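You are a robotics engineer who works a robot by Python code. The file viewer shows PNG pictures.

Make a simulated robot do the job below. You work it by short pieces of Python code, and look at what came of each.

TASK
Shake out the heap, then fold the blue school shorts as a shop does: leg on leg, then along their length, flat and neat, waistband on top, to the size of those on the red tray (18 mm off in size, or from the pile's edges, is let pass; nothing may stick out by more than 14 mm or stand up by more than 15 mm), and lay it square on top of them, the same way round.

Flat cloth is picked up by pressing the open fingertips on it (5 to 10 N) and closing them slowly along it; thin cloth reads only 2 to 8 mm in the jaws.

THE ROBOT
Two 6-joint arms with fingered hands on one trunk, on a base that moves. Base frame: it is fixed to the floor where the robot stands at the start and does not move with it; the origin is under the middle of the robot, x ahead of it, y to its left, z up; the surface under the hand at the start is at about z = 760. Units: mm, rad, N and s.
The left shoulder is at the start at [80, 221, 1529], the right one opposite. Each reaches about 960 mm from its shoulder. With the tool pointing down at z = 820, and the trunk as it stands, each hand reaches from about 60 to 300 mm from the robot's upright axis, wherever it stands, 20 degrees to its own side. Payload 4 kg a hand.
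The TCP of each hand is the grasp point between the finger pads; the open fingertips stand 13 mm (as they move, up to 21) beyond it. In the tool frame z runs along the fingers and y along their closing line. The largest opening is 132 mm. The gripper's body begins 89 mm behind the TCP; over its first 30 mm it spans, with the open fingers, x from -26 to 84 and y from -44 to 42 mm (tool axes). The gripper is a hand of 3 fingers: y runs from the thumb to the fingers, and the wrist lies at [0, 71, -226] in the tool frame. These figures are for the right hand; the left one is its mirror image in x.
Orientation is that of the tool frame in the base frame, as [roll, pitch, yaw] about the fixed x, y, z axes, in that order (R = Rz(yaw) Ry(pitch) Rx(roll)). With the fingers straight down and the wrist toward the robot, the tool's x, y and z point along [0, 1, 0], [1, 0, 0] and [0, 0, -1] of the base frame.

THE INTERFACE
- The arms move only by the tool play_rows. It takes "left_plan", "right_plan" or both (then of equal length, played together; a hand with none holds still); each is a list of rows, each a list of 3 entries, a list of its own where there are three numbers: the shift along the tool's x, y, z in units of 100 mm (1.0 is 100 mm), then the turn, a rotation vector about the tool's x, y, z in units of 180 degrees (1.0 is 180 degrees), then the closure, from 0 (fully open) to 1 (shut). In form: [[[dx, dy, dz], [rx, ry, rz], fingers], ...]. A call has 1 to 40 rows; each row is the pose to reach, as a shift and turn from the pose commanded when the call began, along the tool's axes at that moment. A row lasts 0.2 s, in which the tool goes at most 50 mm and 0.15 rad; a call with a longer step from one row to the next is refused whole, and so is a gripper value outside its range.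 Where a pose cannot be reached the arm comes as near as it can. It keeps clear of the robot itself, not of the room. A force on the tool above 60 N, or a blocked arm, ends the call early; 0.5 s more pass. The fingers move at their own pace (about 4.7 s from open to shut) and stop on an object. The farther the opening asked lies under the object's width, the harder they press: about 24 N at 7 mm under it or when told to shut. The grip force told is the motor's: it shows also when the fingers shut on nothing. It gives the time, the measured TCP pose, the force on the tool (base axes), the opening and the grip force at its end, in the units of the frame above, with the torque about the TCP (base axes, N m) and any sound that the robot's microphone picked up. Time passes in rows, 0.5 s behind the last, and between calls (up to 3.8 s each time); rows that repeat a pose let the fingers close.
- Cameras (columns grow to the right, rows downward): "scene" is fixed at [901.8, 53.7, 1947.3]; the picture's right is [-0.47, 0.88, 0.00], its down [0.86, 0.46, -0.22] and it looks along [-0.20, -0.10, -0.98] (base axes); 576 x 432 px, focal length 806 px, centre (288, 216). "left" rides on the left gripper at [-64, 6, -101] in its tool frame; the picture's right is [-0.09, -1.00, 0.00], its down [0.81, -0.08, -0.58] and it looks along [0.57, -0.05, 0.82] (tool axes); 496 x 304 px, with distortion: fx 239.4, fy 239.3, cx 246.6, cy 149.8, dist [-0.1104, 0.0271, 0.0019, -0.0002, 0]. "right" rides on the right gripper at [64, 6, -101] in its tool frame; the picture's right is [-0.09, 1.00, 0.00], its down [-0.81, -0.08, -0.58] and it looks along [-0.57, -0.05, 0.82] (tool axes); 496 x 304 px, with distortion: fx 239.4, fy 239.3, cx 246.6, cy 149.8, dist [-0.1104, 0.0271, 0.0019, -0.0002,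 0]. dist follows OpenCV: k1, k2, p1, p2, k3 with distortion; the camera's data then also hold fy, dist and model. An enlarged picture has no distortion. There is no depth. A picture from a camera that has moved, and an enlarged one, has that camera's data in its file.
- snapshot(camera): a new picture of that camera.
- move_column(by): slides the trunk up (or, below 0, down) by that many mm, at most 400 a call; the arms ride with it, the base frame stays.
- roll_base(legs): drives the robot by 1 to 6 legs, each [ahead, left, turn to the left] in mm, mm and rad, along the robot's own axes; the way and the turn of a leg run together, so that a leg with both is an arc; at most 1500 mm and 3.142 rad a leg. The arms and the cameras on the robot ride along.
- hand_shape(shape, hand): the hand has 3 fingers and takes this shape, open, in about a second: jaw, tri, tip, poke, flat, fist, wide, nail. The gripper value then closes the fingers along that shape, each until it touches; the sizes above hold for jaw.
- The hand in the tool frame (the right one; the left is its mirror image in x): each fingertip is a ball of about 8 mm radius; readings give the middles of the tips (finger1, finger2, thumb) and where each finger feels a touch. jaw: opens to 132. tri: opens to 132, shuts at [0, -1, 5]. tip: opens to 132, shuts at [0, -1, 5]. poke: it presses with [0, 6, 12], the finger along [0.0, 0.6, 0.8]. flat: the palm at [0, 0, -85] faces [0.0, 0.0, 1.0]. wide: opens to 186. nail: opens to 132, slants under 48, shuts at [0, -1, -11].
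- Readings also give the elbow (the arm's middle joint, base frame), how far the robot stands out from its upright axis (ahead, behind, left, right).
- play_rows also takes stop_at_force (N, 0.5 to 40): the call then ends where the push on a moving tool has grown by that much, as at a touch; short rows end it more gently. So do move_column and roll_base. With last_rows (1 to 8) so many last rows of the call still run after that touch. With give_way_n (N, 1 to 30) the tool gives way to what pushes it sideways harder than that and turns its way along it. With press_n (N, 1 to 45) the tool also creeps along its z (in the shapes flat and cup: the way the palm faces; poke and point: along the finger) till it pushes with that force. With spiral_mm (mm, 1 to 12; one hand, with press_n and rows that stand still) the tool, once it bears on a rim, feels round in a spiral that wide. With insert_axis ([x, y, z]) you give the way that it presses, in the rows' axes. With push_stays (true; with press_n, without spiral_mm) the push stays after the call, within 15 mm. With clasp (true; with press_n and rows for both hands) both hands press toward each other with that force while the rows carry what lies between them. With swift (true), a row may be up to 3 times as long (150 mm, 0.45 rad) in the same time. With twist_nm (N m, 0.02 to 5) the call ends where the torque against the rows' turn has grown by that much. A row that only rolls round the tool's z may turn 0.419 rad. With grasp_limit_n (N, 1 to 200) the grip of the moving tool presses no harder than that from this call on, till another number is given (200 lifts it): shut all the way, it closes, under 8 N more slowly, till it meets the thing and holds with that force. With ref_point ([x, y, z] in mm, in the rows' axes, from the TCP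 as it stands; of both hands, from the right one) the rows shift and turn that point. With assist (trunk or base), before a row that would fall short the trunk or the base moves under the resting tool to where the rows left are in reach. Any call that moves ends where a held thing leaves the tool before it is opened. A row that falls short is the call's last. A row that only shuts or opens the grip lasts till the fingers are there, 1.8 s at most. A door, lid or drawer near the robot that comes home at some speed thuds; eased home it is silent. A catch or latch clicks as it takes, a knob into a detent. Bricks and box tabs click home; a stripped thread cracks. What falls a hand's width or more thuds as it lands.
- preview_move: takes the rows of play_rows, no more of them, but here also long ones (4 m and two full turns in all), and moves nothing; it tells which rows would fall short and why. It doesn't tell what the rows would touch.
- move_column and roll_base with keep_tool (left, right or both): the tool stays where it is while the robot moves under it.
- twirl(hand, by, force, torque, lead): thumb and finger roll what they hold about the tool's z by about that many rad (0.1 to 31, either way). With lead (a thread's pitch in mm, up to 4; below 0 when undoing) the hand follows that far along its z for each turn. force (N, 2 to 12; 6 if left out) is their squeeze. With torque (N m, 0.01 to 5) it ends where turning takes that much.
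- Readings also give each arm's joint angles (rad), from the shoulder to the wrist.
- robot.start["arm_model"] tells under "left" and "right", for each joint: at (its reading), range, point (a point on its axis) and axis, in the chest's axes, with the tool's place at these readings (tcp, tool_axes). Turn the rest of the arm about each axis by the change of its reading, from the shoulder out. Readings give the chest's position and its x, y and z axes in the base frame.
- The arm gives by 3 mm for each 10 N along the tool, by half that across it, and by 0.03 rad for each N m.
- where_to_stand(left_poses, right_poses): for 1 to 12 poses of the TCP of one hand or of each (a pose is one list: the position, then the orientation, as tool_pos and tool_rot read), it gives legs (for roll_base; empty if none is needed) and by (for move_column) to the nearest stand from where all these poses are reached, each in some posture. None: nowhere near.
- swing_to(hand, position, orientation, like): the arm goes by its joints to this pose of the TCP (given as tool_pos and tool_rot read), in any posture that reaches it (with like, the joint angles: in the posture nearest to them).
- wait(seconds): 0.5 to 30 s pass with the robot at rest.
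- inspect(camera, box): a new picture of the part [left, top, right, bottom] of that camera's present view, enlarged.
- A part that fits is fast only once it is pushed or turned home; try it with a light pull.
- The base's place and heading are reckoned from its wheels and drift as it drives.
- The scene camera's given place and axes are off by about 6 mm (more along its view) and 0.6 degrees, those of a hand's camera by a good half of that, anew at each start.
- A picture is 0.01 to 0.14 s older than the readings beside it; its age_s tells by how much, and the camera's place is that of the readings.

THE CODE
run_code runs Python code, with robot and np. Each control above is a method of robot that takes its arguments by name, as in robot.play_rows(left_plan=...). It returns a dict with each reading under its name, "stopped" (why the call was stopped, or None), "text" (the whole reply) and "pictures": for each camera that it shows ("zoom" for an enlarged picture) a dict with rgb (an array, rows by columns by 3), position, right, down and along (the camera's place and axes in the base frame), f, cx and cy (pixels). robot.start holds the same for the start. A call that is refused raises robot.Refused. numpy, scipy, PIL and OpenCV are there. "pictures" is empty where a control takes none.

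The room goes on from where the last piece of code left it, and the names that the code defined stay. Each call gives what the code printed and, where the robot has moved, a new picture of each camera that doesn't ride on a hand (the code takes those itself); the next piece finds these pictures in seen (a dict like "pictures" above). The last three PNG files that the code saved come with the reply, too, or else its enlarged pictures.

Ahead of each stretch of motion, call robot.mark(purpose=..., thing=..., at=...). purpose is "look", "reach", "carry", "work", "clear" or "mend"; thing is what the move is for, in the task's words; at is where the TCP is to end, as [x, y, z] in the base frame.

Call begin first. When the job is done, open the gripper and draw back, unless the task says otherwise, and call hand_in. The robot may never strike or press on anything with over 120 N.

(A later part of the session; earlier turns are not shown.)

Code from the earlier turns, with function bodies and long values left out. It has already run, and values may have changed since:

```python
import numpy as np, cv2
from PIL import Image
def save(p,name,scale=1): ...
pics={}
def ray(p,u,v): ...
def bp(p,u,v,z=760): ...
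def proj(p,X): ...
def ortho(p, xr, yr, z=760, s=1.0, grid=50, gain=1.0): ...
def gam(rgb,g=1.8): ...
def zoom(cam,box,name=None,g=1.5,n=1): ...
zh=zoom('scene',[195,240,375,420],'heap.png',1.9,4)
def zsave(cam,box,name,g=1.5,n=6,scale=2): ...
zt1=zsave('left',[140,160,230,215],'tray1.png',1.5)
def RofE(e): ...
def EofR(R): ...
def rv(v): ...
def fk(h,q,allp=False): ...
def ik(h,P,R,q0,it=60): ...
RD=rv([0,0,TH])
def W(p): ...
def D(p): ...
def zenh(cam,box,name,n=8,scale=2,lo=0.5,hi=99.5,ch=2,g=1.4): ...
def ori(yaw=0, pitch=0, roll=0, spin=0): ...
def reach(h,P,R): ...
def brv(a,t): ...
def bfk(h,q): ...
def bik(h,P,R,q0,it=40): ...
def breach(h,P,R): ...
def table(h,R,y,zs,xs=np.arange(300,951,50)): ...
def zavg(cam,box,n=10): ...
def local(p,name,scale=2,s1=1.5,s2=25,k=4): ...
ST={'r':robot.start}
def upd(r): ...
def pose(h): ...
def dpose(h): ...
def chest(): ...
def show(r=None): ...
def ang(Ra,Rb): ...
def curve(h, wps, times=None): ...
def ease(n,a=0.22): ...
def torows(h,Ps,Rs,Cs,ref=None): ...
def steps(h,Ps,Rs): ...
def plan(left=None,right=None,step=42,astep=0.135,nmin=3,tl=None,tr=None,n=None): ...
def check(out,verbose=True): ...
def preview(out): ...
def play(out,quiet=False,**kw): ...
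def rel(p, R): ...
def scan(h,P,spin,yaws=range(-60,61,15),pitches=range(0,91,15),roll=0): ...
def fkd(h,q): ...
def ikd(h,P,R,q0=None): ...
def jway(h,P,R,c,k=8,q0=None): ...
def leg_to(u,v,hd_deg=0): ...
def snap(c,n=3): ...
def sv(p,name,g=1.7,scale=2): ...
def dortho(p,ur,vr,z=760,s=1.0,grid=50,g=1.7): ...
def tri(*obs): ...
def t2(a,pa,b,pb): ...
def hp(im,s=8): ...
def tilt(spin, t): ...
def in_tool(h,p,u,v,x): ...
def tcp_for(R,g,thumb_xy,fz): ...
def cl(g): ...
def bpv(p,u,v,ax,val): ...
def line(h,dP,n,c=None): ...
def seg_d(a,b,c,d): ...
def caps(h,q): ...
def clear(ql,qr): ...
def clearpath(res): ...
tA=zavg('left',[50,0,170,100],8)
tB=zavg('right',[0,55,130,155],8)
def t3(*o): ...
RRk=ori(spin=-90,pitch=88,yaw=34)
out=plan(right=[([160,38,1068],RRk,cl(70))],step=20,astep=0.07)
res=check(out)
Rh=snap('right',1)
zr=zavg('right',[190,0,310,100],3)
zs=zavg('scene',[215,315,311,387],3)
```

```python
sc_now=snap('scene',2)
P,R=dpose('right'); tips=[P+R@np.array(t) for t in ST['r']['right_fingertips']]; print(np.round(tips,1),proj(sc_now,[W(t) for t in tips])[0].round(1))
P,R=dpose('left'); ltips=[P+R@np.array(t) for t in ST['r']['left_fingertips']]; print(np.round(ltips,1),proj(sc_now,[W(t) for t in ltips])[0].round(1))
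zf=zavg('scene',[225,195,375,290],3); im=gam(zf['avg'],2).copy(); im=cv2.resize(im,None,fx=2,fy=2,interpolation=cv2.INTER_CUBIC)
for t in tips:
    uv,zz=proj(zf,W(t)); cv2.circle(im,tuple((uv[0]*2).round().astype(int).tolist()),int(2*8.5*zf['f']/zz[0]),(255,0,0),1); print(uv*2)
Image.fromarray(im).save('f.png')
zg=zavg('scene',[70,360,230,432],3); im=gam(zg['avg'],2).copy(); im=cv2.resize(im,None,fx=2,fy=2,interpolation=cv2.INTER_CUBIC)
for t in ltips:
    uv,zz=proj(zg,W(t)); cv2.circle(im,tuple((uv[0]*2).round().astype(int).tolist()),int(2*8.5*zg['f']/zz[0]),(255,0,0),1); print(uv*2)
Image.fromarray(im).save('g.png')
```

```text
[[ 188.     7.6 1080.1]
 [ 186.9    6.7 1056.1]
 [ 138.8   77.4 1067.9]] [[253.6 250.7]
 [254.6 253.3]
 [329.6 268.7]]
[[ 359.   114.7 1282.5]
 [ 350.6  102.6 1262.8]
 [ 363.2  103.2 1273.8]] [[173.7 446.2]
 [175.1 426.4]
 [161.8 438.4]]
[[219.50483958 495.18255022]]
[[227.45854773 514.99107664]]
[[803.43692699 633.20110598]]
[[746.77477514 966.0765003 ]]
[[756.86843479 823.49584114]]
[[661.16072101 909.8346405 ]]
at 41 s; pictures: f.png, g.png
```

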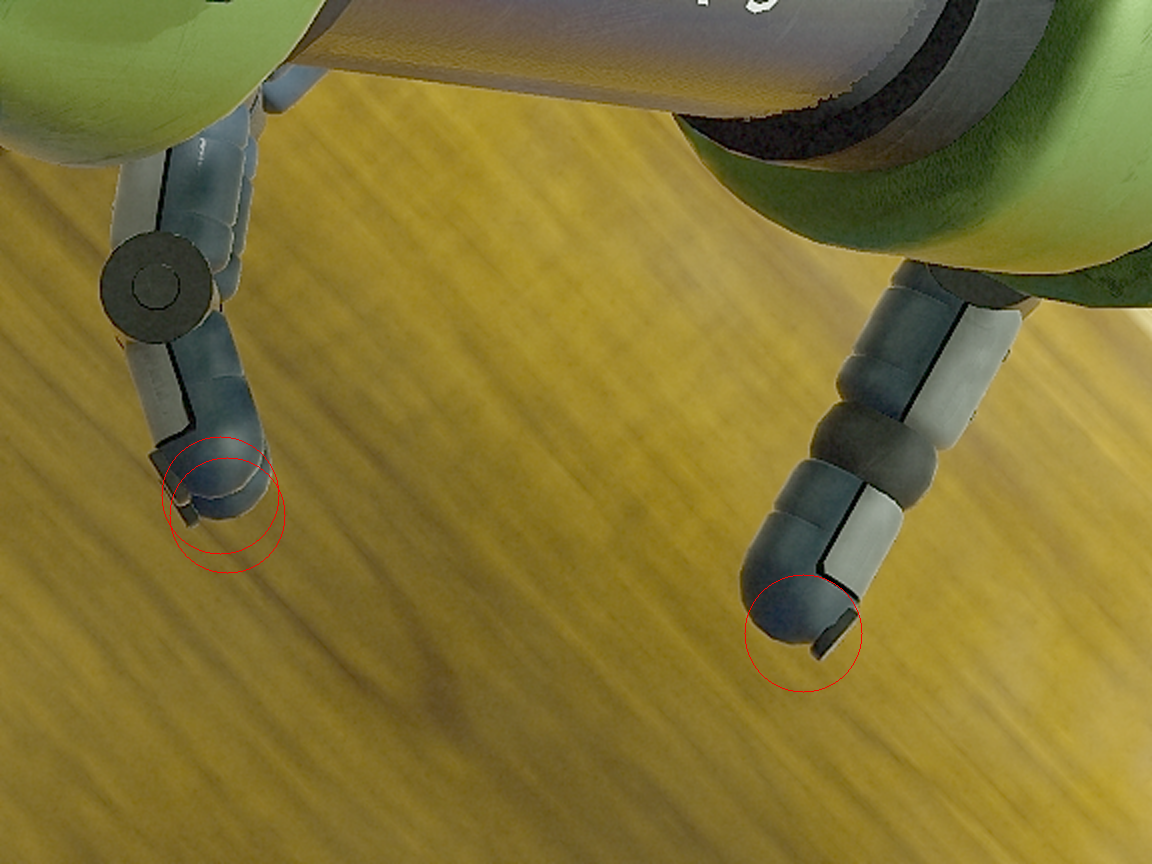

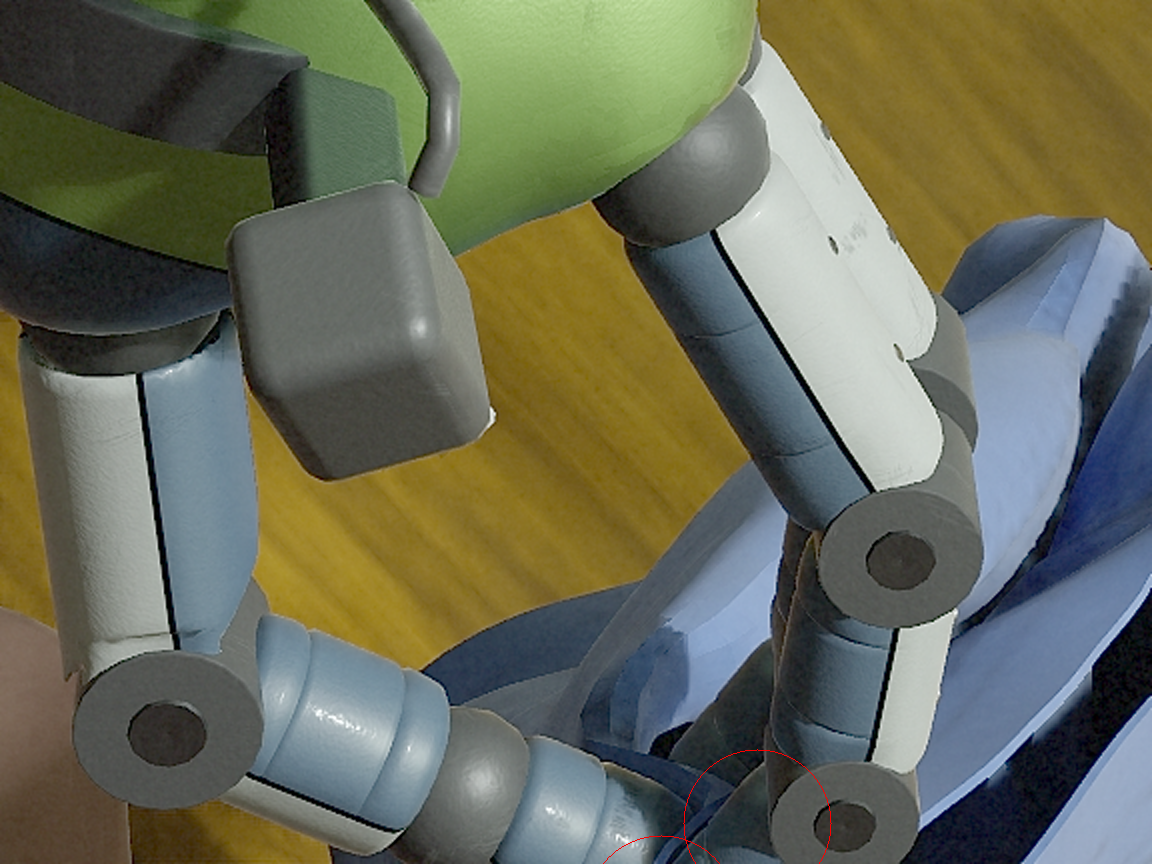

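```python
SC=[-0.001,-0.0079]
def fix(p):
    if p.get('fixed'): return p
    q=dict(p); q['cx']=p['cx']+SC[0]*p['f']; q['cy']=p['cy']+SC[1]*p['f']; q['fixed']=True; return q
print('check',D(bp(fix(zh),436,284,772)).round(1),D(bp(fix(pics['scene']),225,173,761)).round(1),D(bp(fix(pics['scene']),127,208,768)).round(1))
zsf=fix(zs)
print('kink',t3((zsf,(800,625)),(zr,(338,255))))
cs=[(430,860),(470,775),(505,725),(580,678),(660,642),(720,633),(790,630),(808,595),(808,520),(795,420),(765,345),(715,275),(660,228),(600,208),(555,222),(515,265),(498,350),(488,460),(478,560),(455,635),(410,690),(340,735),(265,780),(225,825),(212,860)]
cr=[(466,0),(460,60),(440,120),(415,172),(388,210),(343,243),(336,265),(350,305),(378,350),(405,367),(440,367),(480,345),(510,295),(530,230),(539,160),(535,90),(518,0)]
def dens(c,n=40): c=np.array(c,float)/2; return np.vstack([np.linspace(c[i],c[i+1],n) for i in range(len(c)-1)])
dr=dens(cr)
for uv in cs:
    Z=np.arange(1020,1160,0.5); X=np.array([bp(zsf,uv[0]/2,uv[1]/2,z) for z in Z]); w=proj(zr,X)[0]
    d=np.linalg.norm(w[:,None]-dr[None],axis=2).min(1); idx=[i for i in range(1,len(Z)-1) if d[i]<=d[i-1] and d[i]<d[i+1] and d[i]<12]
    print(uv,[(D(X[i]).round().tolist(),(w[i]*2).round().tolist(),round(d[i],1)) for i in idx])
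```

```text
check [172.1 171.7 772. ] [ 115.8 -155.2  761. ] [ 261.  -212.5  768. ]
kink (array([ 254.4,  125.9, 1090.5]), [0.5, 0.5])
(430, 860) [([291.0, 119.0, 1076.0], [511.0, 292.0], np.float64(0.4)), ([290.0, 120.0, 1120.0], [478.0, -3.0], np.float64(6.1))]
(470, 775) [([284.0, 116.0, 1076.0], [502.0, 308.0], np.float64(0.1)), ([283.0, 117.0, 1120.0], [468.0, 2.0], np.float64(0.9))]
(505, 725) [([279.0, 115.0, 1074.0], [492.0, 326.0], np.float64(0.3)), ([278.0, 116.0, 1114.0], [461.0, 57.0], np.float64(0.3))]
(580, 678) [([271.0, 116.0, 1072.0], [461.0, 354.0], np.float64(0.8)), ([271.0, 117.0, 1104.0], [434.0, 133.0], np.float64(0.3))]
(660, 642) [([264.0, 118.0, 1072.0], [424.0, 368.0], np.float64(0.7)), ([264.0, 119.0, 1098.0], [401.0, 193.0], np.float64(0.4))]
(720, 633) [([259.0, 122.0, 1074.0], [391.0, 359.0], np.float64(0.3)), ([260.0, 122.0, 1094.0], [372.0, 220.0], np.float64(0.7))]
(790, 630) [([255.0, 126.0, 1087.0], [341.0, 279.0], np.float64(0.2)), ([255.0, 126.0, 1090.0], [338.0, 258.0], np.float64(0.2))]
(808, 595) [([252.0, 125.0, 1090.0], [331.0, 267.0], np.float64(2.6))]
(808, 520) [([247.0, 120.0, 1091.0], [336.0, 265.0], np.float64(0.1))]
(795, 420) [([242.0, 113.0, 1085.0], [359.0, 321.0], np.float64(0.3)), ([243.0, 113.0, 1096.0], [347.0, 238.0], np.float64(0.7))]
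(765, 345) [([240.0, 106.0, 1081.0], [389.0, 358.0], np.float64(0.4)), ([240.0, 107.0, 1098.0], [370.0, 224.0], np.float64(0.6))]
(715, 275) [([239.0, 98.0, 1080.0], [428.0, 368.0], np.float64(0.5)), ([240.0, 100.0, 1104.0], [404.0, 186.0], np.float64(0.3))]
(660, 228) [([240.0, 92.0, 1083.0], [466.0, 352.0], np.float64(0.5)), ([241.0, 94.0, 1110.0], [438.0, 125.0], np.float64(0.3))]
(600, 208) [([243.0, 88.0, 1088.0], [502.0, 310.0], np.float64(0.6)), ([244.0, 90.0, 1123.0], [467.0, 3.0], np.float64(0.8))]
(555, 222) [([246.0, 86.0, 1094.0], [522.0, 252.0], np.float64(0.5)), ([247.0, 88.0, 1122.0], [496.0, 4.0], np.float64(11.3))]
(515, 265) [([252.0, 87.0, 1100.0], [535.0, 194.0], np.float64(0.1)), ([252.0, 89.0, 1122.0], [515.0, -1.0], np.float64(1.8))]
(498, 350) [([258.0, 91.0, 1098.0], [533.0, 208.0], np.float64(0.2)), ([258.0, 93.0, 1122.0], [511.0, -0.0], np.float64(3.3))]
(488, 460) [([265.0, 97.0, 1092.0], [526.0, 241.0], np.float64(0.4)), ([265.0, 99.0, 1122.0], [500.0, 0.0], np.float64(8.9))]
(478, 560) [([271.0, 103.0, 1087.0], [520.0, 261.0], np.float64(0.4))]
(455, 635) [([277.0, 106.0, 1086.0], [522.0, 258.0], np.float64(0.4)), ([276.0, 108.0, 1120.0], [494.0, 1.0], np.float64(11.9))]
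(410, 690) [([283.0, 107.0, 1092.0], [533.0, 205.0], np.float64(0.2)), ([282.0, 109.0, 1120.0], [512.0, 0.0], np.float64(3.2))]
(340, 735) [([289.0, 107.0, 1108.0], [552.0, 90.0], np.float64(8.5))]
(265, 780) []
(225, 825) []
(212, 860) []
at 41 s; pictures: none, as the robot has not moved
```

```python
K=np.array([254.5,126,1090.5]); s_=np.array([0.686,-0.137,-0.714]); s_/=np.linalg.norm(s_)
e1=np.array([0.12,0.99,-0.07]); e1-=s_*(e1@s_); e1/=np.linalg.norm(e1); e2=np.cross(s_,e1); print(e1,e2)
def graspR(beta,gam_,dl):
    b=np.radians(beta); y=-e1*np.sin(b)-e2*np.cos(b); R=np.array([np.cross(y,s_),y,s_]).T
    return R@rv([0,np.radians(gam_),0])@rv([np.radians(dl),0,0])
Pc=K-20*e1+2*e2+12*s_; PLn,RLn=dpose('left'); print(Pc)
ql0=np.array(ST['r']['left_joint angles']); print([ (c[0],c[1].round(),c[2].round()) for c in caps('left',ql0)[:3]])
res=[]
for dv,dz,dpsi in [(0,0,0),(0,-90,0),(0,-90,12),(-80,-90,0),(-80,-90,12),(80,-90,12),(0,0,12),(-80,0,12)]:
    Rz=rv([0,0,np.radians(dpsi)]); PL2=PLn+[0,dv,dz]; ql,e,ml=ikd('left',PL2,Rz@RLn)
    if e>1: print('left no',dv,dz,dpsi); continue
    for g_ in (-25,0,25):
      for dl in (-15,0,15):
        R=Rz@graspR(45,g_,dl); P=PL2+Rz@(Pc-PLn)
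        q,e,m=ikd('right',P,R); q2,e2_,m2=ikd('right',P-45*R[:,2],R,q)
        if max(e,e2_)<1: res.append((min(clear(ql,q),clear(ql,q2)),dv,dz,dpsi,g_,dl,round(min(m.min(),m2.min(),ml.min()),2),R[:,2].round(2),q.round(2)))
for x in sorted(res,key=lambda x:-x[0][0])[:12]: print(x)
print()
for x in sorted([x for x in res if x[1:4]==(0,0,0)],key=lambda x:-x[0][0]): print(x)
```

```text
[ 0.12232368  0.9898459  -0.07240174] [ 0.71696984 -0.03768733  0.6960847 ]
[ 261.72292159  104.48301726 1084.7686077 ]
[('upper', array([-247.,  293., 1413.]), array([-1.000e+00,  1.200e+02,  1.185e+03])), ('fore', array([-1.000e+00,  1.200e+02,  1.185e+03]), array([ 212.,  -32., 1408.])), ('wrist', array([ 212.,  -32., 1408.]), array([ 270.,   -4., 1373.]))]
left no -80 -90 12
((47, 'upper', 'wrist'), -80, 0, 12, 25, 15, np.float64(0.05), array([ 0.96, -0.04, -0.29]), array([-0.35, -0.21,  0.  ,  2.11,  0.66, -0.26,  1.59]))
((46, 'upper', 'wrist'), 0, -90, 12, 25, 15, np.float64(0.08), array([ 0.96, -0.04, -0.29]), array([-0.58, -0.14,  0.  ,  1.77,  0.93,  0.09,  1.27]))
((43, 'upper', 'fore'), -80, -90, 0, 25, 15, np.float64(0.12), array([ 0.93, -0.24, -0.29]), array([-0.56, -0.17,  0.  ,  1.8 ,  1.36,  0.27,  0.83]))
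((35, 'fore', 'wrist'), -80, 0, 12, -25, 15, np.float64(0.05), array([ 0.5 ,  0.46, -0.73]), array([ 0.01,  0.07,  0.  ,  2.1 ,  1.06, -1.15,  2.14]))
((33, 'fore', 'wrist'), 0, -90, 12, -25, 15, np.float64(0.08), array([ 0.5 ,  0.46, -0.73]), array([-0.2 ,  0.01,  0.  ,  1.89,  1.05, -0.86,  1.97]))
((32, 'fore', 'wrist'), -80, -90, 0, -25, 15, np.float64(0.12), array([ 0.58,  0.35, -0.73]), array([-0.14, -0.08,  0.  ,  1.99,  0.92, -0.74,  2.09]))
((31, 'fore', 'wrist'), -80, 0, 12, 0, 15, np.float64(0.05), array([ 0.79,  0.21, -0.58]), array([-0.15, -0.11,  0.  ,  2.19,  0.83, -0.76,  1.87]))
((28, 'fore', 'wrist'), 0, -90, 12, 0, 15, np.float64(0.08), array([ 0.79,  0.21, -0.58]), array([-0.39, -0.11,  0.  ,  1.93,  0.82, -0.42,  1.78]))
((27, 'fore', 'wrist'), -80, -90, 0, 0, 15, np.float64(0.12), array([ 0.82,  0.04, -0.58]), array([-0.37, -0.18,  0.  ,  1.99,  0.39, -0.31,  2.19]))
((12, 'fore', 'wrist'), 80, -90, 12, -25, 15, np.float64(0.22), array([ 0.5 ,  0.46, -0.73]), array([-0.4 ,  0.07,  0.  ,  1.82,  0.89, -0.7 ,  2.11]))
((8, 'fore', 'wrist'), 0, -90, 0, -25, 15, np.float64(0.27), array([ 0.58,  0.35, -0.73]), array([-0.36, -0.03,  0.  ,  1.93,  0.66, -0.59,  2.32]))
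((5, 'fore', 'wrist'), 0, 0, 12, -25, 15, np.float64(0.22), array([ 0.5 ,  0.46, -0.73]), array([-0.2 ,  0.1 ,  0.  ,  2.07,  0.89, -1.01,  2.24]))

((-24, 'fore', 'wrist'), 0, 0, 0, -25, 15, np.float64(0.31), array([ 0.58,  0.35, -0.73]), array([-0.36,  0.06,  0.  ,  2.11,  0.49, -0.82,  2.54]))
((-53, 'upper', 'fore'), 0, 0, 0, 25, 15, np.float64(0.4), array([ 0.93, -0.24, -0.29]), array([-0.75, -0.01,  0.  ,  1.91,  1.96,  0.48,  0.15]))
((-57, 'fore', 'wrist'), 0, 0, 0, 0, 15, np.float64(0.22), array([ 0.82,  0.04, -0.58]), array([-0.58, -0.01,  0.  ,  2.09, -0.18, -0.57,  2.73]))
((-74, 'fore', 'wrist'), 0, 0, 0, -25, 0, np.float64(0.23), array([ 0.44,  0.18, -0.88]), array([-0.42,  0.21,  0.  ,  2.08,  0.25, -1.14,  2.73]))
((-92, 'fore', 'wrist'), 0, 0, 0, 0, 0, np.float64(0.14), array([ 0.69, -0.14, -0.71]), array([-0.65,  0.13,  0.  ,  2.06, -0.38, -0.94,  2.86]))
((-93, 'fore', 'fore'), 0, 0, 0, 0, -15, np.float64(0.1), array([ 0.51, -0.31, -0.8 ]), array([-0.68,  0.29,  0.  ,  1.95, -0.48, -1.25,  2.9 ]))
((-104, 'fore', 'fore'), 0, 0, 0, -25, -15, np.float64(0.17), array([ 0.28,  0.  , -0.96]), array([-0.47,  0.36,  0.  ,  1.97,  0.1 , -1.43,  2.81]))
at 41 s; pictures: none, as the robot has not moved
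```

```python
o,d=ray(Rh,290,146.5); o=D(o); d=RD.T@d; print([ (o+d*(x-o[0])/d[0]).round() for x in (320,350,380)])
wl=[([365,60,1170],ori(spin=90,pitch=48,yaw=62),1),([215,45,975],ori(spin=100,pitch=30,yaw=48),1),([140,150,850],ori(spin=120,pitch=16,yaw=28),1),([75,262,800],ori(spin=140,pitch=8,yaw=8),1)]
wr=[([125,-90,1010],ori(spin=-90,pitch=62,yaw=8),cl(60)),([105,-190,920],ori(spin=-90,pitch=28,yaw=-8),cl(52)),([104,-191,919],ori(spin=-90,pitch=28,yaw=-8),cl(52))]
out=plan(left=wl,right=wr,tr=[0.2,0.5,1],step=34,astep=0.11)
res=check(out); clearpath(res); print(robot.preview_move(**{h+'_plan':torows(h,*o) for h,o in out.items()})['text']); print(res['right'][::3].round(2)); print(res['left'][::3].round(2))
```

```text
[array([320.,  89., 941.]), array([350., 103., 916.]), array([380., 117., 891.])]
left rows 38 max err 30.4 min margin 0.00 at 17 end q [-0.   -0.4   0.    1.97  0.45 -0.87  2.38] max dq 0.09
right rows 38 max err 0.0 min margin 0.22 at 10 end q [ 0.41 -0.33  0.    2.22  0.79 -1.61  1.28] max dq 0.10
arm gap (74, 'fore', 'cam') at 0 end (285, 'upper', 'upper')
left hand would fall short: row 19, 20, 21, 22, 23, 24, 25, 26, 27 (row 19: joint 6 at its end (1 is at the shoulder); short by 25.0 mm and 0.035 rad; another posture of the arm reaches the last pose; with assist the robot looks for a place from which the rows are in reach)
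right hand would fall short: row 10, 11, 12, 13, 14, 15, 16, 17, 18, 19, 20, 21, 22, 23, 24, 25, 26, 27, 28, 29, 30, 31, 32, 33, 34, 35, 36, 37, 38 (row 10: the arm would meet the robot's body; short by 20.0 mm and 0.105 rad; another posture of the arm reaches the last pose; with assist the robot looks for a place from which the rows are in reach)
left fingertips at the last pose, as now bent (base frame): [[764.0, 233.0, 797.0], [744.0, 220.0, 795.0], [760.0, 218.0, 800.0]]
right fingertips at the last pose, as now bent (base frame): [[628.0, -258.0, 921.0], [609.0, -249.0, 909.0], [657.0, -177.0, 916.0]]
[[ 0.01 -0.34  0.    2.11  1.48 -1.29  0.24]
 [ 0.06 -0.39  0.    2.16  1.43 -1.29  0.31]
 [ 0.16 -0.47  0.    2.25  1.31 -1.29  0.46]
 [ 0.23 -0.53  0.    2.34  1.09 -1.26  0.73]
 [ 0.36 -0.49  0.    2.32  1.   -1.41  0.89]
 [ 0.44 -0.42  0.    2.26  0.91 -1.53  1.05]
 [ 0.41 -0.33  0.    2.23  0.79 -1.61  1.29]
 [ 0.41 -0.33  0.    2.23  0.79 -1.61  1.28]
 [ 0.41 -0.33  0.    2.22  0.79 -1.61  1.28]
 [ 0.41 -0.33  0.    2.22  0.79 -1.61  1.28]
 [ 0.41 -0.33  0.    2.22  0.79 -1.61  1.28]
 [ 0.41 -0.33  0.    2.22  0.79 -1.61  1.28]
 [ 0.41 -0.33  0.    2.22  0.79 -1.61  1.28]]
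[[-0.62  0.82  0.    1.54 -0.8  -1.53  2.6 ]
 [-0.63  0.81  0.    1.52 -0.79 -1.5   2.65]
 [-0.64  0.78  0.    1.46 -0.76 -1.45  2.73]
 [-0.65  0.71  0.    1.43 -0.71 -1.38  2.82]
 [-0.66  0.58  0.    1.53 -0.64 -1.35  2.89]
 [-0.7   0.41  0.    1.68 -0.59 -1.33  2.97]
 [-0.74  0.25  0.    1.79 -0.54 -1.28  3.  ]
 [-0.72  0.11  0.    1.84 -0.47 -1.17  3.  ]
 [-0.62 -0.06  0.    1.9  -0.33 -1.02  3.  ]
 [-0.46 -0.22  0.    1.94 -0.11 -0.87  2.97]
 [-0.28 -0.32  0.    1.96  0.14 -0.82  2.74]
 [-0.1  -0.38  0.    1.97  0.35 -0.84  2.5 ]
 [-0.01 -0.4   0.    1.97  0.44 -0.87  2.38]]
at 41 s; pictures: scene
```

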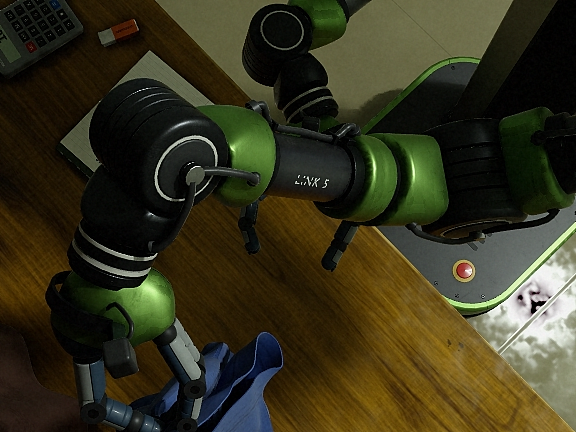

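```python
wl=[([350,60,1140],ori(spin=90,pitch=45,yaw=55),1),([215,55,965],ori(spin=100,pitch=26,yaw=36),1),([150,160,850],ori(spin=120,pitch=14,yaw=22),1),([90,262,800],ori(spin=138,pitch=7,yaw=8),1)]
RRk=ori(spin=-90,pitch=26,yaw=-8); PRk=np.array([110,-185,915.])
wr=jway('right',PRk,RRk,cl(52),q0=[0.41,-0.33,0,2.22,0.79,-1.61,1.28]); tr_=list(np.linspace(0,0.5,9)[1:])+[1]; wr=wr+[(PRk+[0,0,-0.5],RRk,cl(52))]
out=plan(left=wl,right=wr,tr=tr_,step=34,astep=0.12)
res=check(out); clearpath(res); print(robot.preview_move(**{h+'_plan':torows(h,*o) for h,o in out.items()})['text']); print(np.c_[out['left'][0],out['right'][0]][::3].round())
```

```text
left rows 33 max err 0.0 min margin 0.11 at 19 end q [ 0.01 -0.35  0.    1.94  0.46 -0.93  2.35] max dq 0.08
right rows 33 max err 0.0 min margin 0.36 at 16 end q [ 0.38 -0.3   0.    2.2   0.78 -1.62  1.33] max dq 0.09
arm gap (74, 'fore', 'cam') at 0 end (290, 'upper', 'upper')
every row is in reach
left fingertips at the last pose, as now bent (base frame): [[778.0, 228.0, 797.0], [758.0, 215.0, 795.0], [775.0, 213.0, 800.0]]
right fingertips at the last pose, as now bent (base frame): [[635.0, -255.0, 916.0], [616.0, -245.0, 905.0], [664.0, -173.0, 911.0]]
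[[ 359.  103. 1272.  160.   38. 1067.]
 [ 359.   92. 1246.  164.   27. 1052.]
 [ 355.   70. 1190.  167.   -4. 1020.]
 [ 345.   59. 1121.  164.  -54.  979.]
 [ 301.   57. 1058.  147. -113.  944.]
 [ 242.   55.  999.  113. -180.  917.]
 [ 201.   61.  942.  110. -185.  915.]
 [ 173.  112.  886.  110. -185.  915.]
 [ 143.  172.  842.  110. -185.  915.]
 [ 112.  225.  814.  110. -185.  915.]
 [  94.  256.  802.  110. -185.  915.]]
at 41 s; pictures: scene
```

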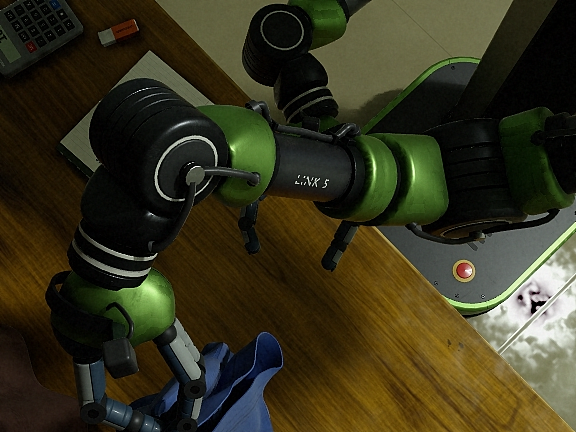

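```python
robot.mark(purpose='work',thing='blue school shorts (spread the waistband on the desk)',at=list(map(float,W([90,262,800]))))
r=play(out)
Rh=snap('right',2); sv(Rh,'r.png',1.8)
Lh=snap('left',2); sv(Lh,'l.png',2.0)
zs=zavg('scene',[170,200,480,432],3); Image.fromarray(dortho(zs,(-50,400),(-150,350),765,2,50,2.0)).save('o.png')
```

```text
t 48.8 stopped None chest [-320.   72. 1413.] base [318.1, 172.7, -0.322]
  left desk [ 90.9 261.  799.6] z [ 0.12  0.02 -0.99] y [-0.82  0.56 -0.09] F [ 0.4 -0.9  1.8] gap 6.6 grip 23.7 q [ 0.   -0.36  0.    1.95  0.46 -0.92  2.35]
  right desk [ 109.4 -185.3  914.6] z [ 0.43 -0.06 -0.9 ] y [-0.14 -0.99 -0.  ] F [ 1.2  2.4 -0.9] gap 52.3 grip 0.1 q [ 0.39 -0.31  0.    2.21  0.78 -1.62  1.32]
   left joints allow a turn about the tool's z of [1.571, -0.349]
   right joints allow a turn about the tool's z of [0.349, -0.524]
at 49 s; pictures: scene, r.png, l.png, o.png
```

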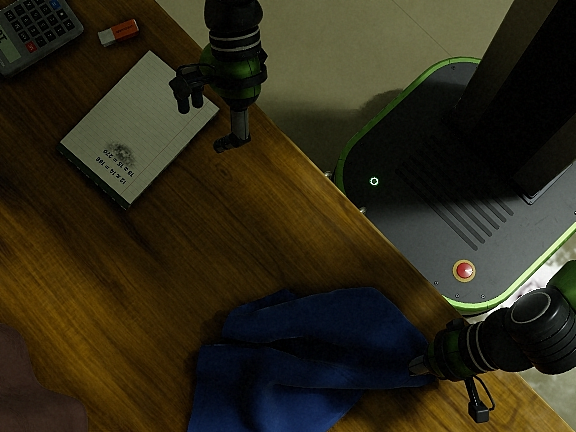

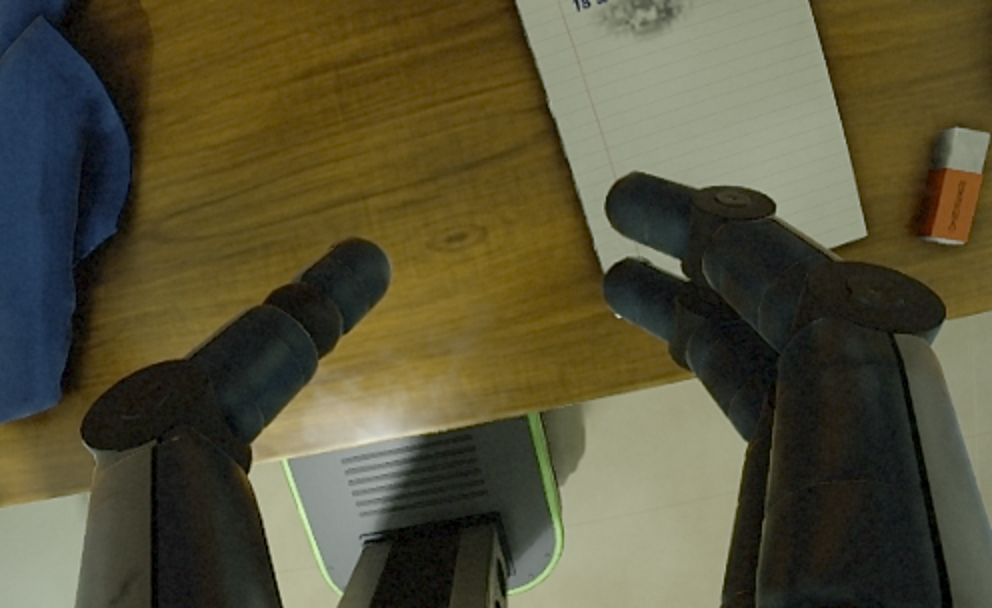

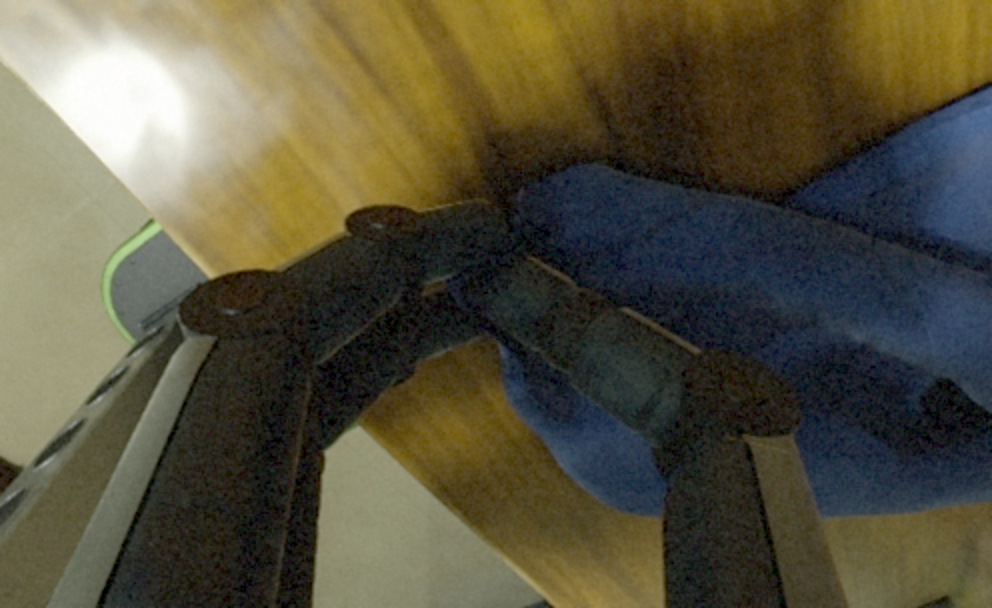

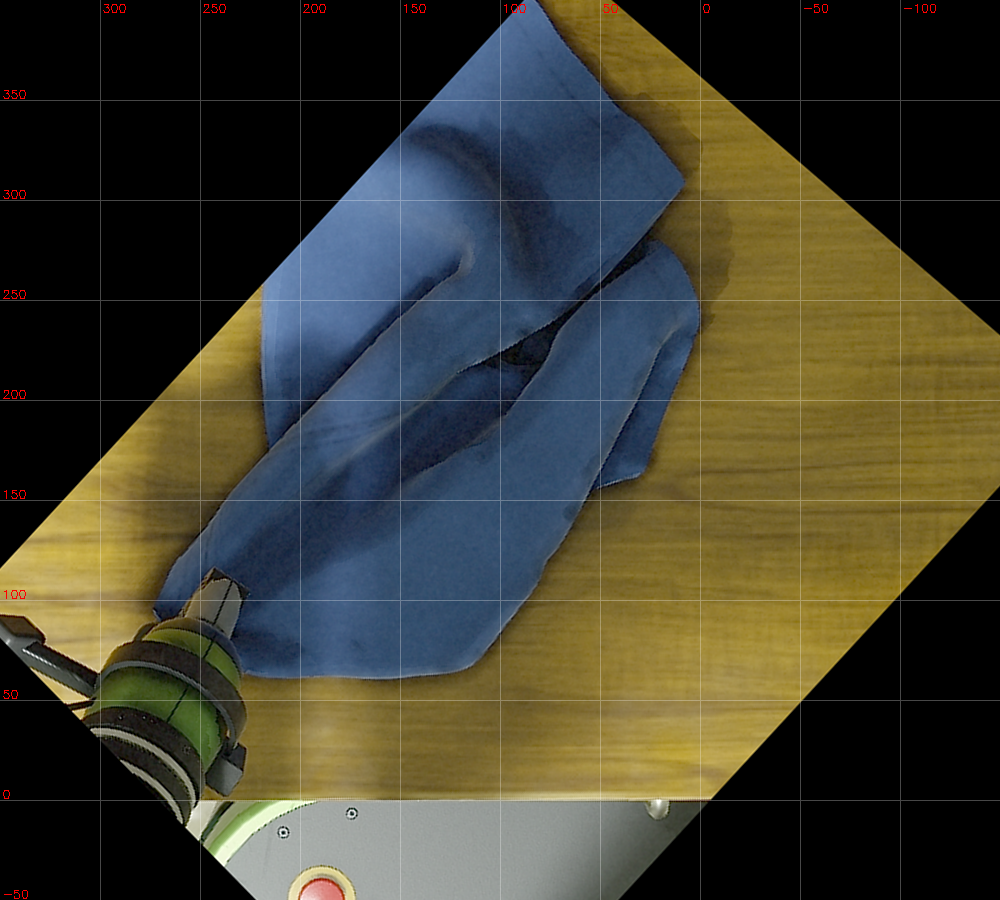

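```python
def orth_save(p,ur,vr,z,s,name,g=2.0,grid=50,enh=False):
    im=dortho(p,ur,vr,z,s,0 if enh else grid,g)
    if enh:
        b=np.log(im.astype(float)[...,1:].mean(2)+3); d=cv2.GaussianBlur(b,(0,0),1.0)-cv2.GaussianBlur(b,(0,0),10)
        im=(128+128*np.tanh(9*d)).clip(0,255).astype('uint8')
    Image.fromarray(im).save(name)
za=zavg('scene',[205,270,333,366],8); sv(za,'a.png',2.2)
zb=zavg('scene',[310,270,450,375],8); sv(zb,'b.png',2.2)
zc=zavg('scene',[290,350,400,432],8); sv(zc,'c.png',2.2)
```

```text
at 49 s; pictures: a.png, b.png, c.png
```

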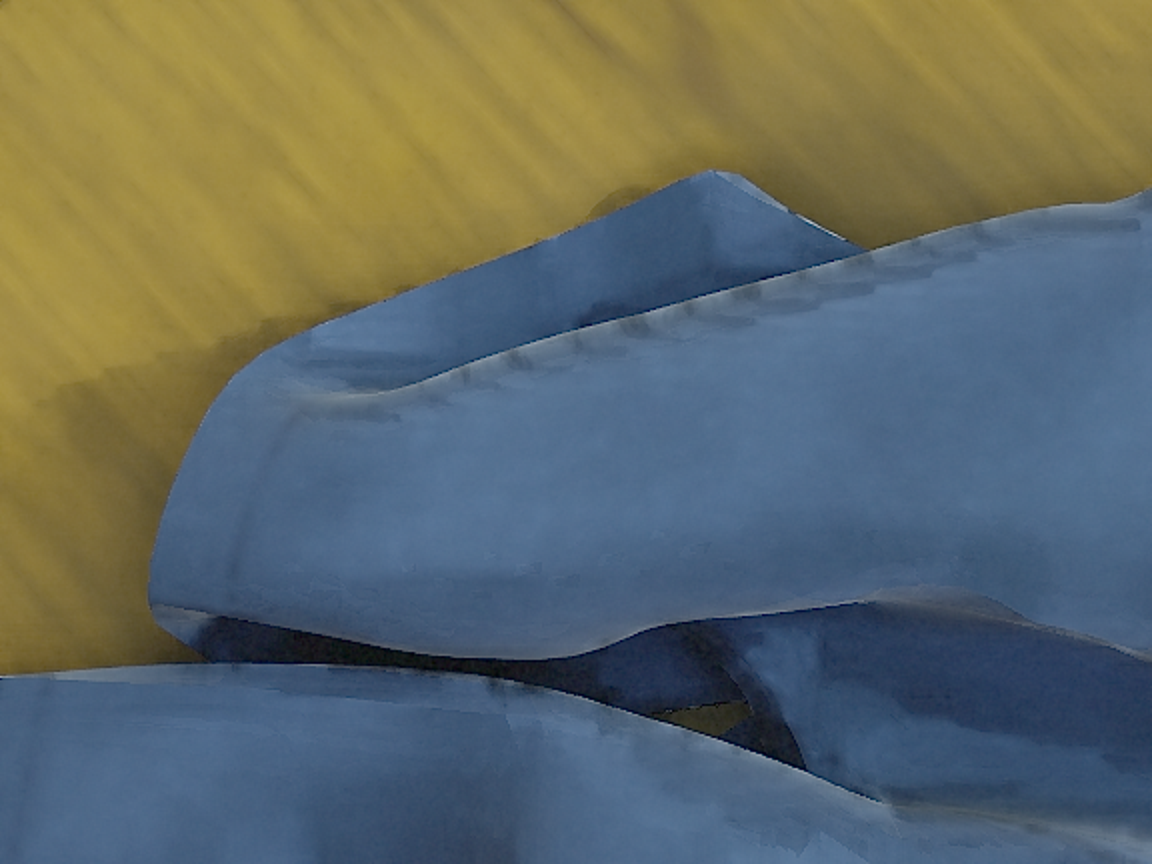

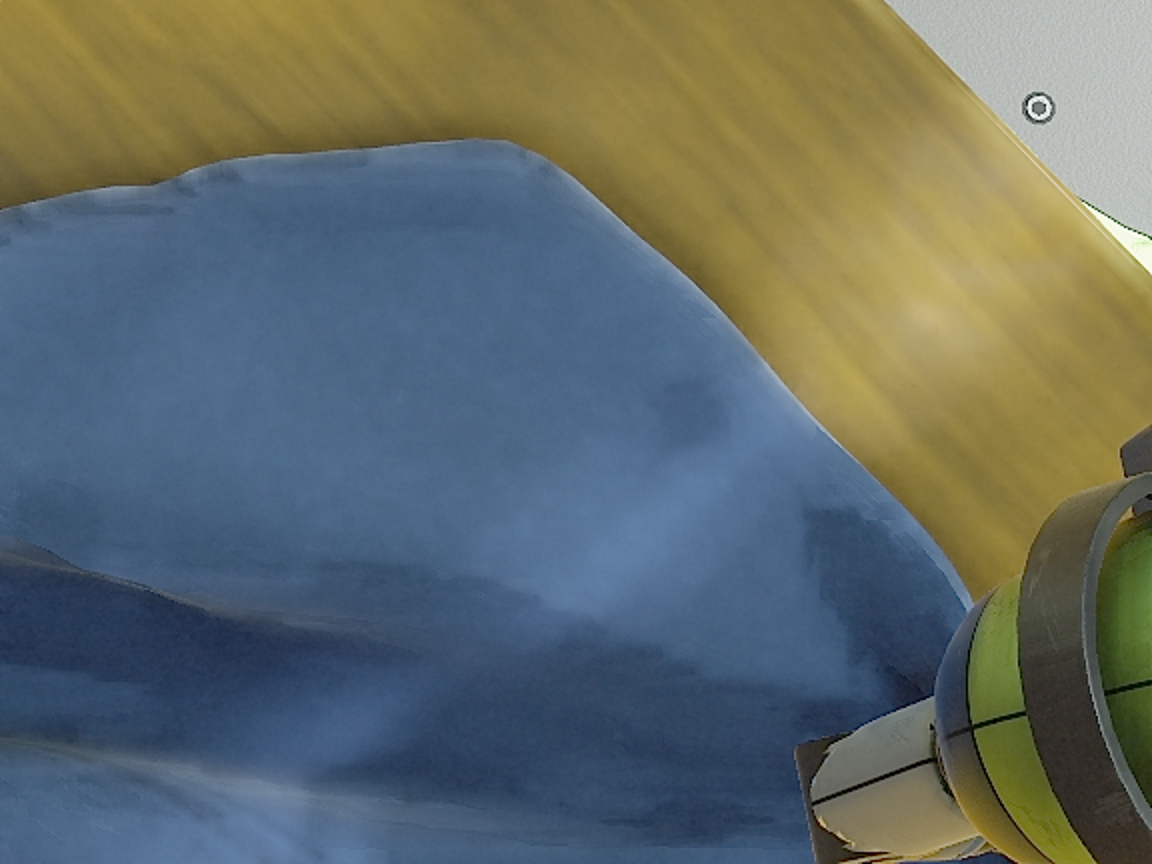

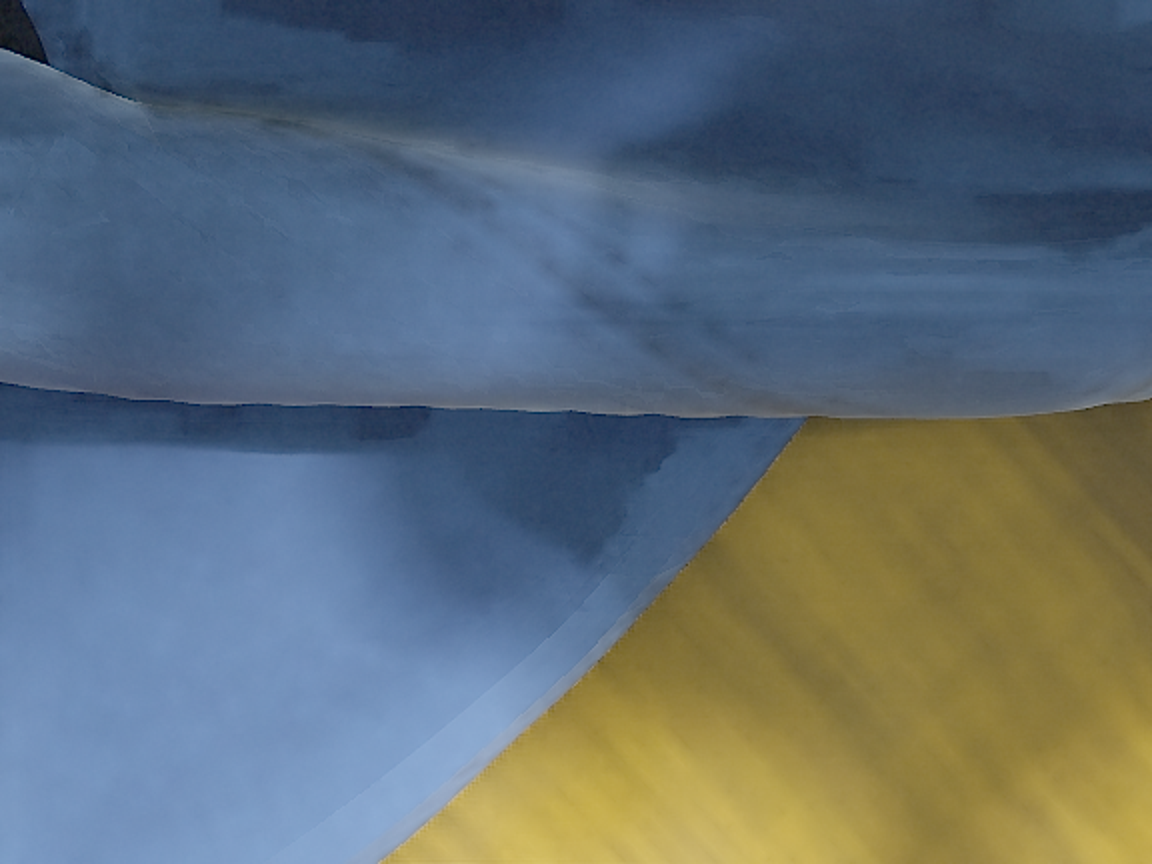

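```python
wl=[([85,225,880],ori(spin=140,pitch=8,yaw=6),1),([75,110,905],ori(spin=135,pitch=8,yaw=0),1),([75,-5,835],ori(spin=130,pitch=6,yaw=-4),1)]
out=plan(left=wl,step=30,astep=0.11)
res=check(out); clearpath(res); print(robot.preview_move(**{h+'_plan':torows(h,*o) for h,o in out.items()})['text']); print(res['left'][::3].round(2))
for v in (-40,-60):
    q,e,m=ikd('left',[72,v,785],ori(spin=125,pitch=5,yaw=-4),res['left'][-1]); print(e,q.round(2),clear(q,np.array(ST['r']['right_joint angles'])))
```

```text
left rows 17 max err 0.0 min margin 0.10 at 14 end q [-0.76 -0.08  0.    1.81  0.09 -0.97  2.9 ] max dq 0.09
arm gap (72, 'th', 'th') at 16 end (72, 'th', 'th')
every row is in reach
left fingertips at the last pose, as now bent (base frame): [[679.0, -21.0, 833.0], [656.0, -26.0, 831.0], [670.0, -34.0, 836.0]]
[[-0.   -0.34  0.    1.95  0.45 -0.93  2.36]
 [-0.07 -0.36  0.    2.11  0.37 -1.04  2.51]
 [-0.27 -0.34  0.    2.2   0.25 -1.1   2.68]
 [-0.52 -0.25  0.    2.17  0.14 -1.13  2.82]
 [-0.68 -0.15  0.    2.    0.09 -1.08  2.89]
 [-0.76 -0.08  0.    1.82  0.09 -0.98  2.9 ]]
0.03623954207564132 [-0.81 -0.01  0.    1.59  0.14 -0.85  2.84] (57, 'palm', 'th')
4.98397329446636e-05 [-0.85  0.03  0.    1.55  0.11 -0.84  2.88] (41, 'palm', 'th')
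at 49 s; pictures: scene
```

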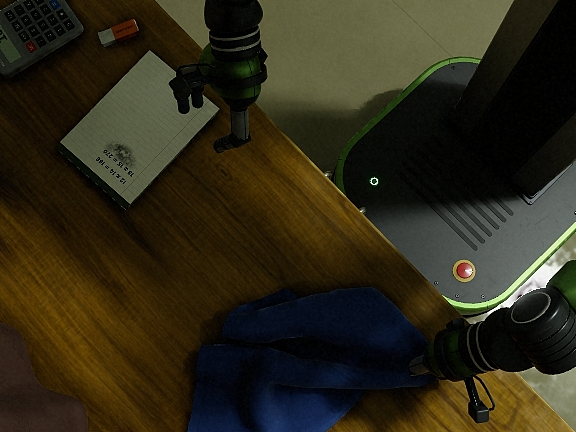

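```python
robot.mark(purpose='work',thing='blue school shorts (draw the waistband out from under)',at=list(map(float,W([75,-5,835]))))
r=play(out)
Rh=snap('right',2); sv(Rh,'r.png',1.8)
Lh=snap('left',2); sv(Lh,'l.png',2.0)
zs=zavg('scene',[170,170,480,432],3); Image.fromarray(dortho(zs,(-50,400),(-150,350),765,2,50,2.0)).save('o.png')
```

```text
t 52.6 stopped None chest [-319.   72. 1413.] base [318.1, 172.7, -0.322]
  left desk [ 74.4  -5.  835.6] z [ 0.1  -0.01 -0.99] y [-0.58  0.81 -0.07] F [0.1 0.  1.3] gap 6.6 grip 24.0 q [-0.77 -0.09  0.    1.83  0.09 -0.97  2.9 ]
  right desk [ 109.6 -185.8  914.4] z [ 0.43 -0.06 -0.9 ] y [-0.14 -0.99 -0.  ] F [ 1.3  2.4 -0.8] gap 52.3 grip 0.0 q [ 0.39 -0.31  0.    2.21  0.78 -1.62  1.32]
   left joints allow a turn about the tool's z of [1.745, 0.0]
at 53 s; pictures: scene, r.png, l.png, o.png
```

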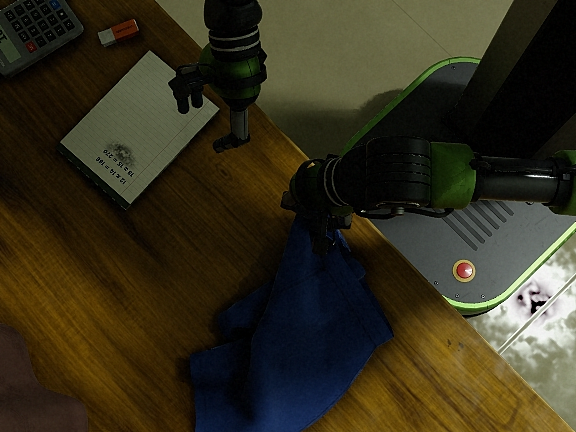

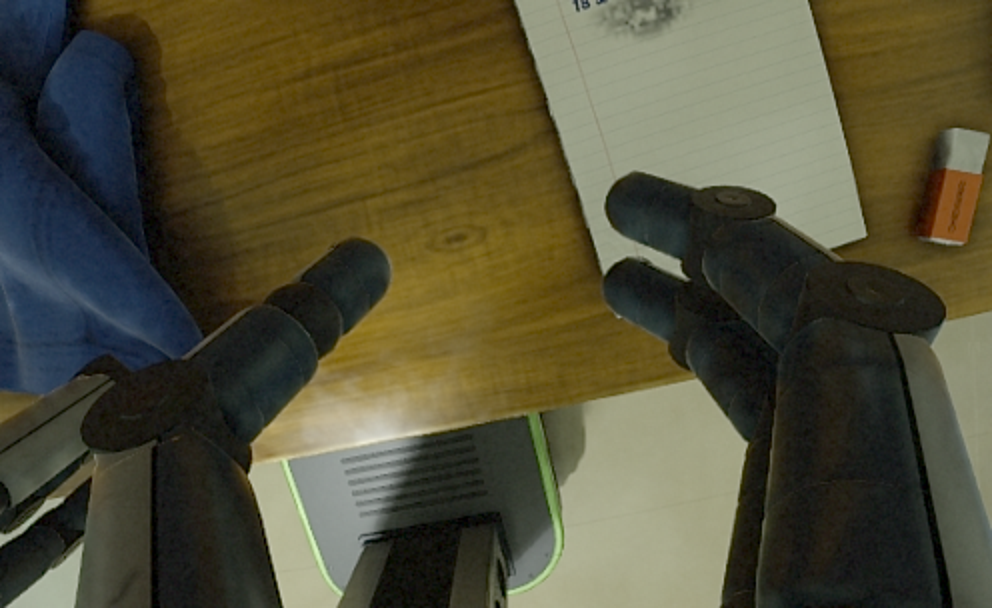

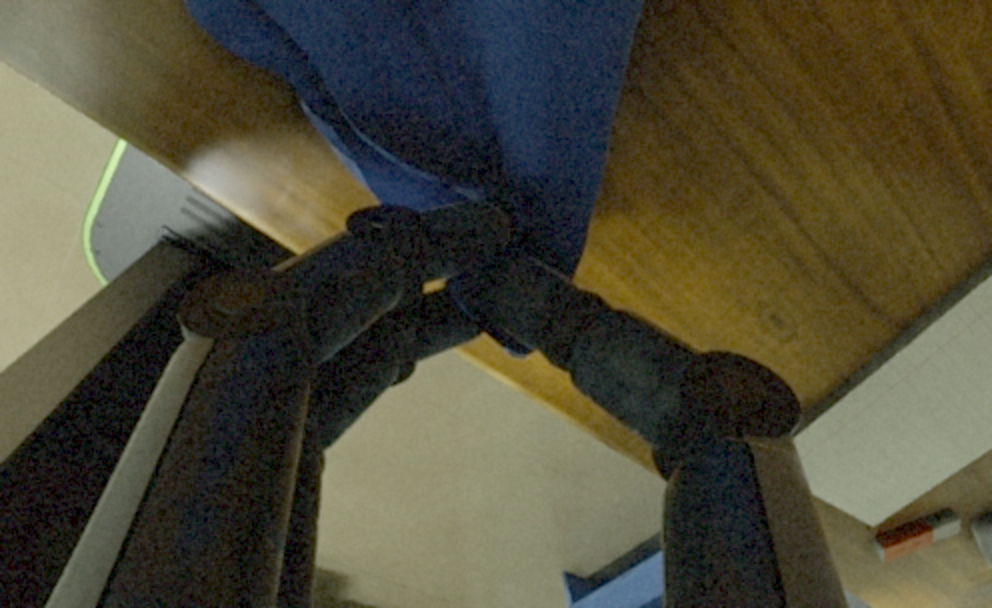

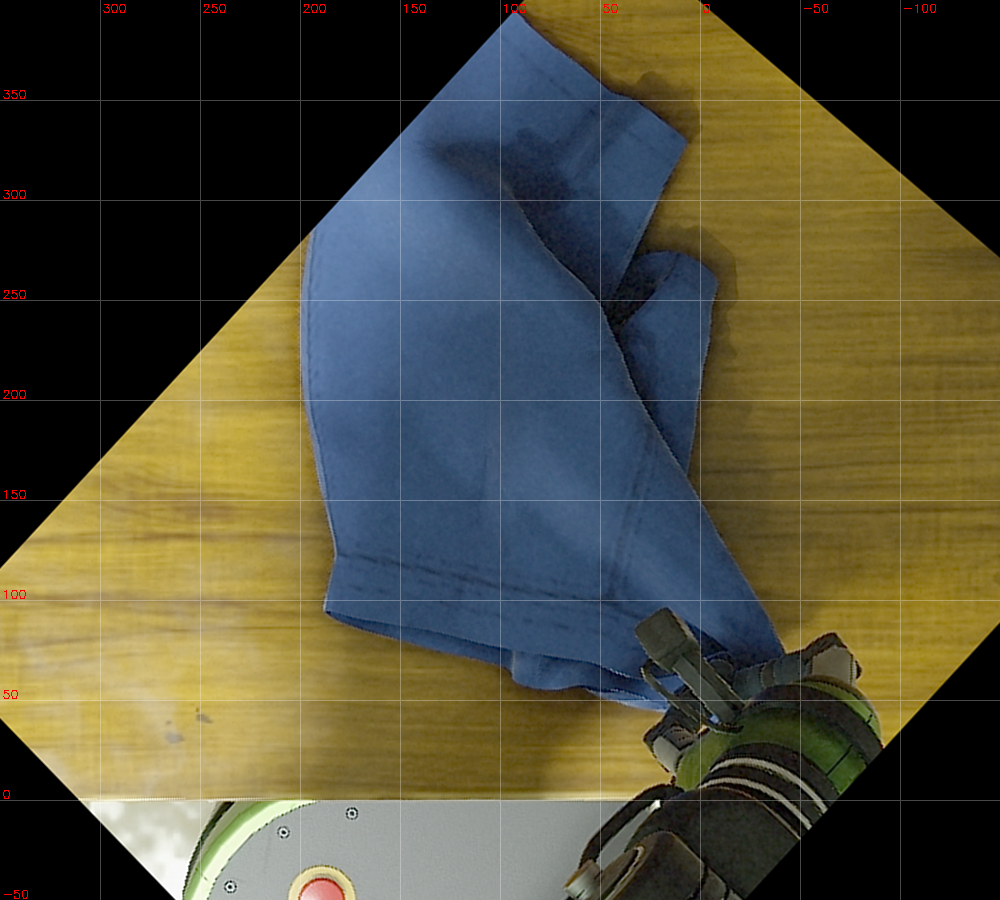

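```python
robot.mark(purpose='work',thing='blue school shorts (lay the waistband out)',at=list(map(float,W([80,-62,782]))))
Rk=ori(spin=122,pitch=4,yaw=-4)
out=plan(left=[([80,-45,812],ori(spin=125,pitch=5,yaw=-4),1),([80,-64,781],Rk,1)],step=16,astep=0.08)
res=check(out); clearpath(res)
r=play(out)
Rh=snap('right',2); sv(Rh,'r.png',1.8)
Lh=snap('left',2); sv(Lh,'l.png',2.0)
zs=zavg('scene',[170,170,480,432],3); Image.fromarray(dortho(zs,(-50,400),(-150,350),765,2,50,2.0)).save('o.png')
```

```text
left rows 7 max err 0.0 min margin 0.11 at 0 end q [-0.83  0.07  0.    1.5   0.18 -0.85  2.78] max dq 0.06
arm gap (35, 'palm', 'th') at 4 end (37, 'palm', 'th')
t 54.4 stopped None chest [-319.   72. 1413.] base [318.1, 172.7, -0.322]
  left desk [ 80.5 -64.2 781.9] z [ 0.07 -0.   -1.  ] y [-0.47  0.88 -0.03] F [0.5 0.6 2.6] gap 6.6 grip 23.7 q [-0.84  0.06  0.    1.52  0.16 -0.85  2.8 ]
  right desk [ 109.6 -185.9  914.5] z [ 0.43 -0.06 -0.9 ] y [-0.14 -0.99 -0.  ] F [ 1.2  2.3 -0.6] gap 52.3 grip 0.0 q [ 0.39 -0.31  0.    2.21  0.78 -1.62  1.32]
   left joints allow a turn about the tool's z of [2.269, 0.0]
at 54 s; pictures: scene, r.png, l.png, o.png
```

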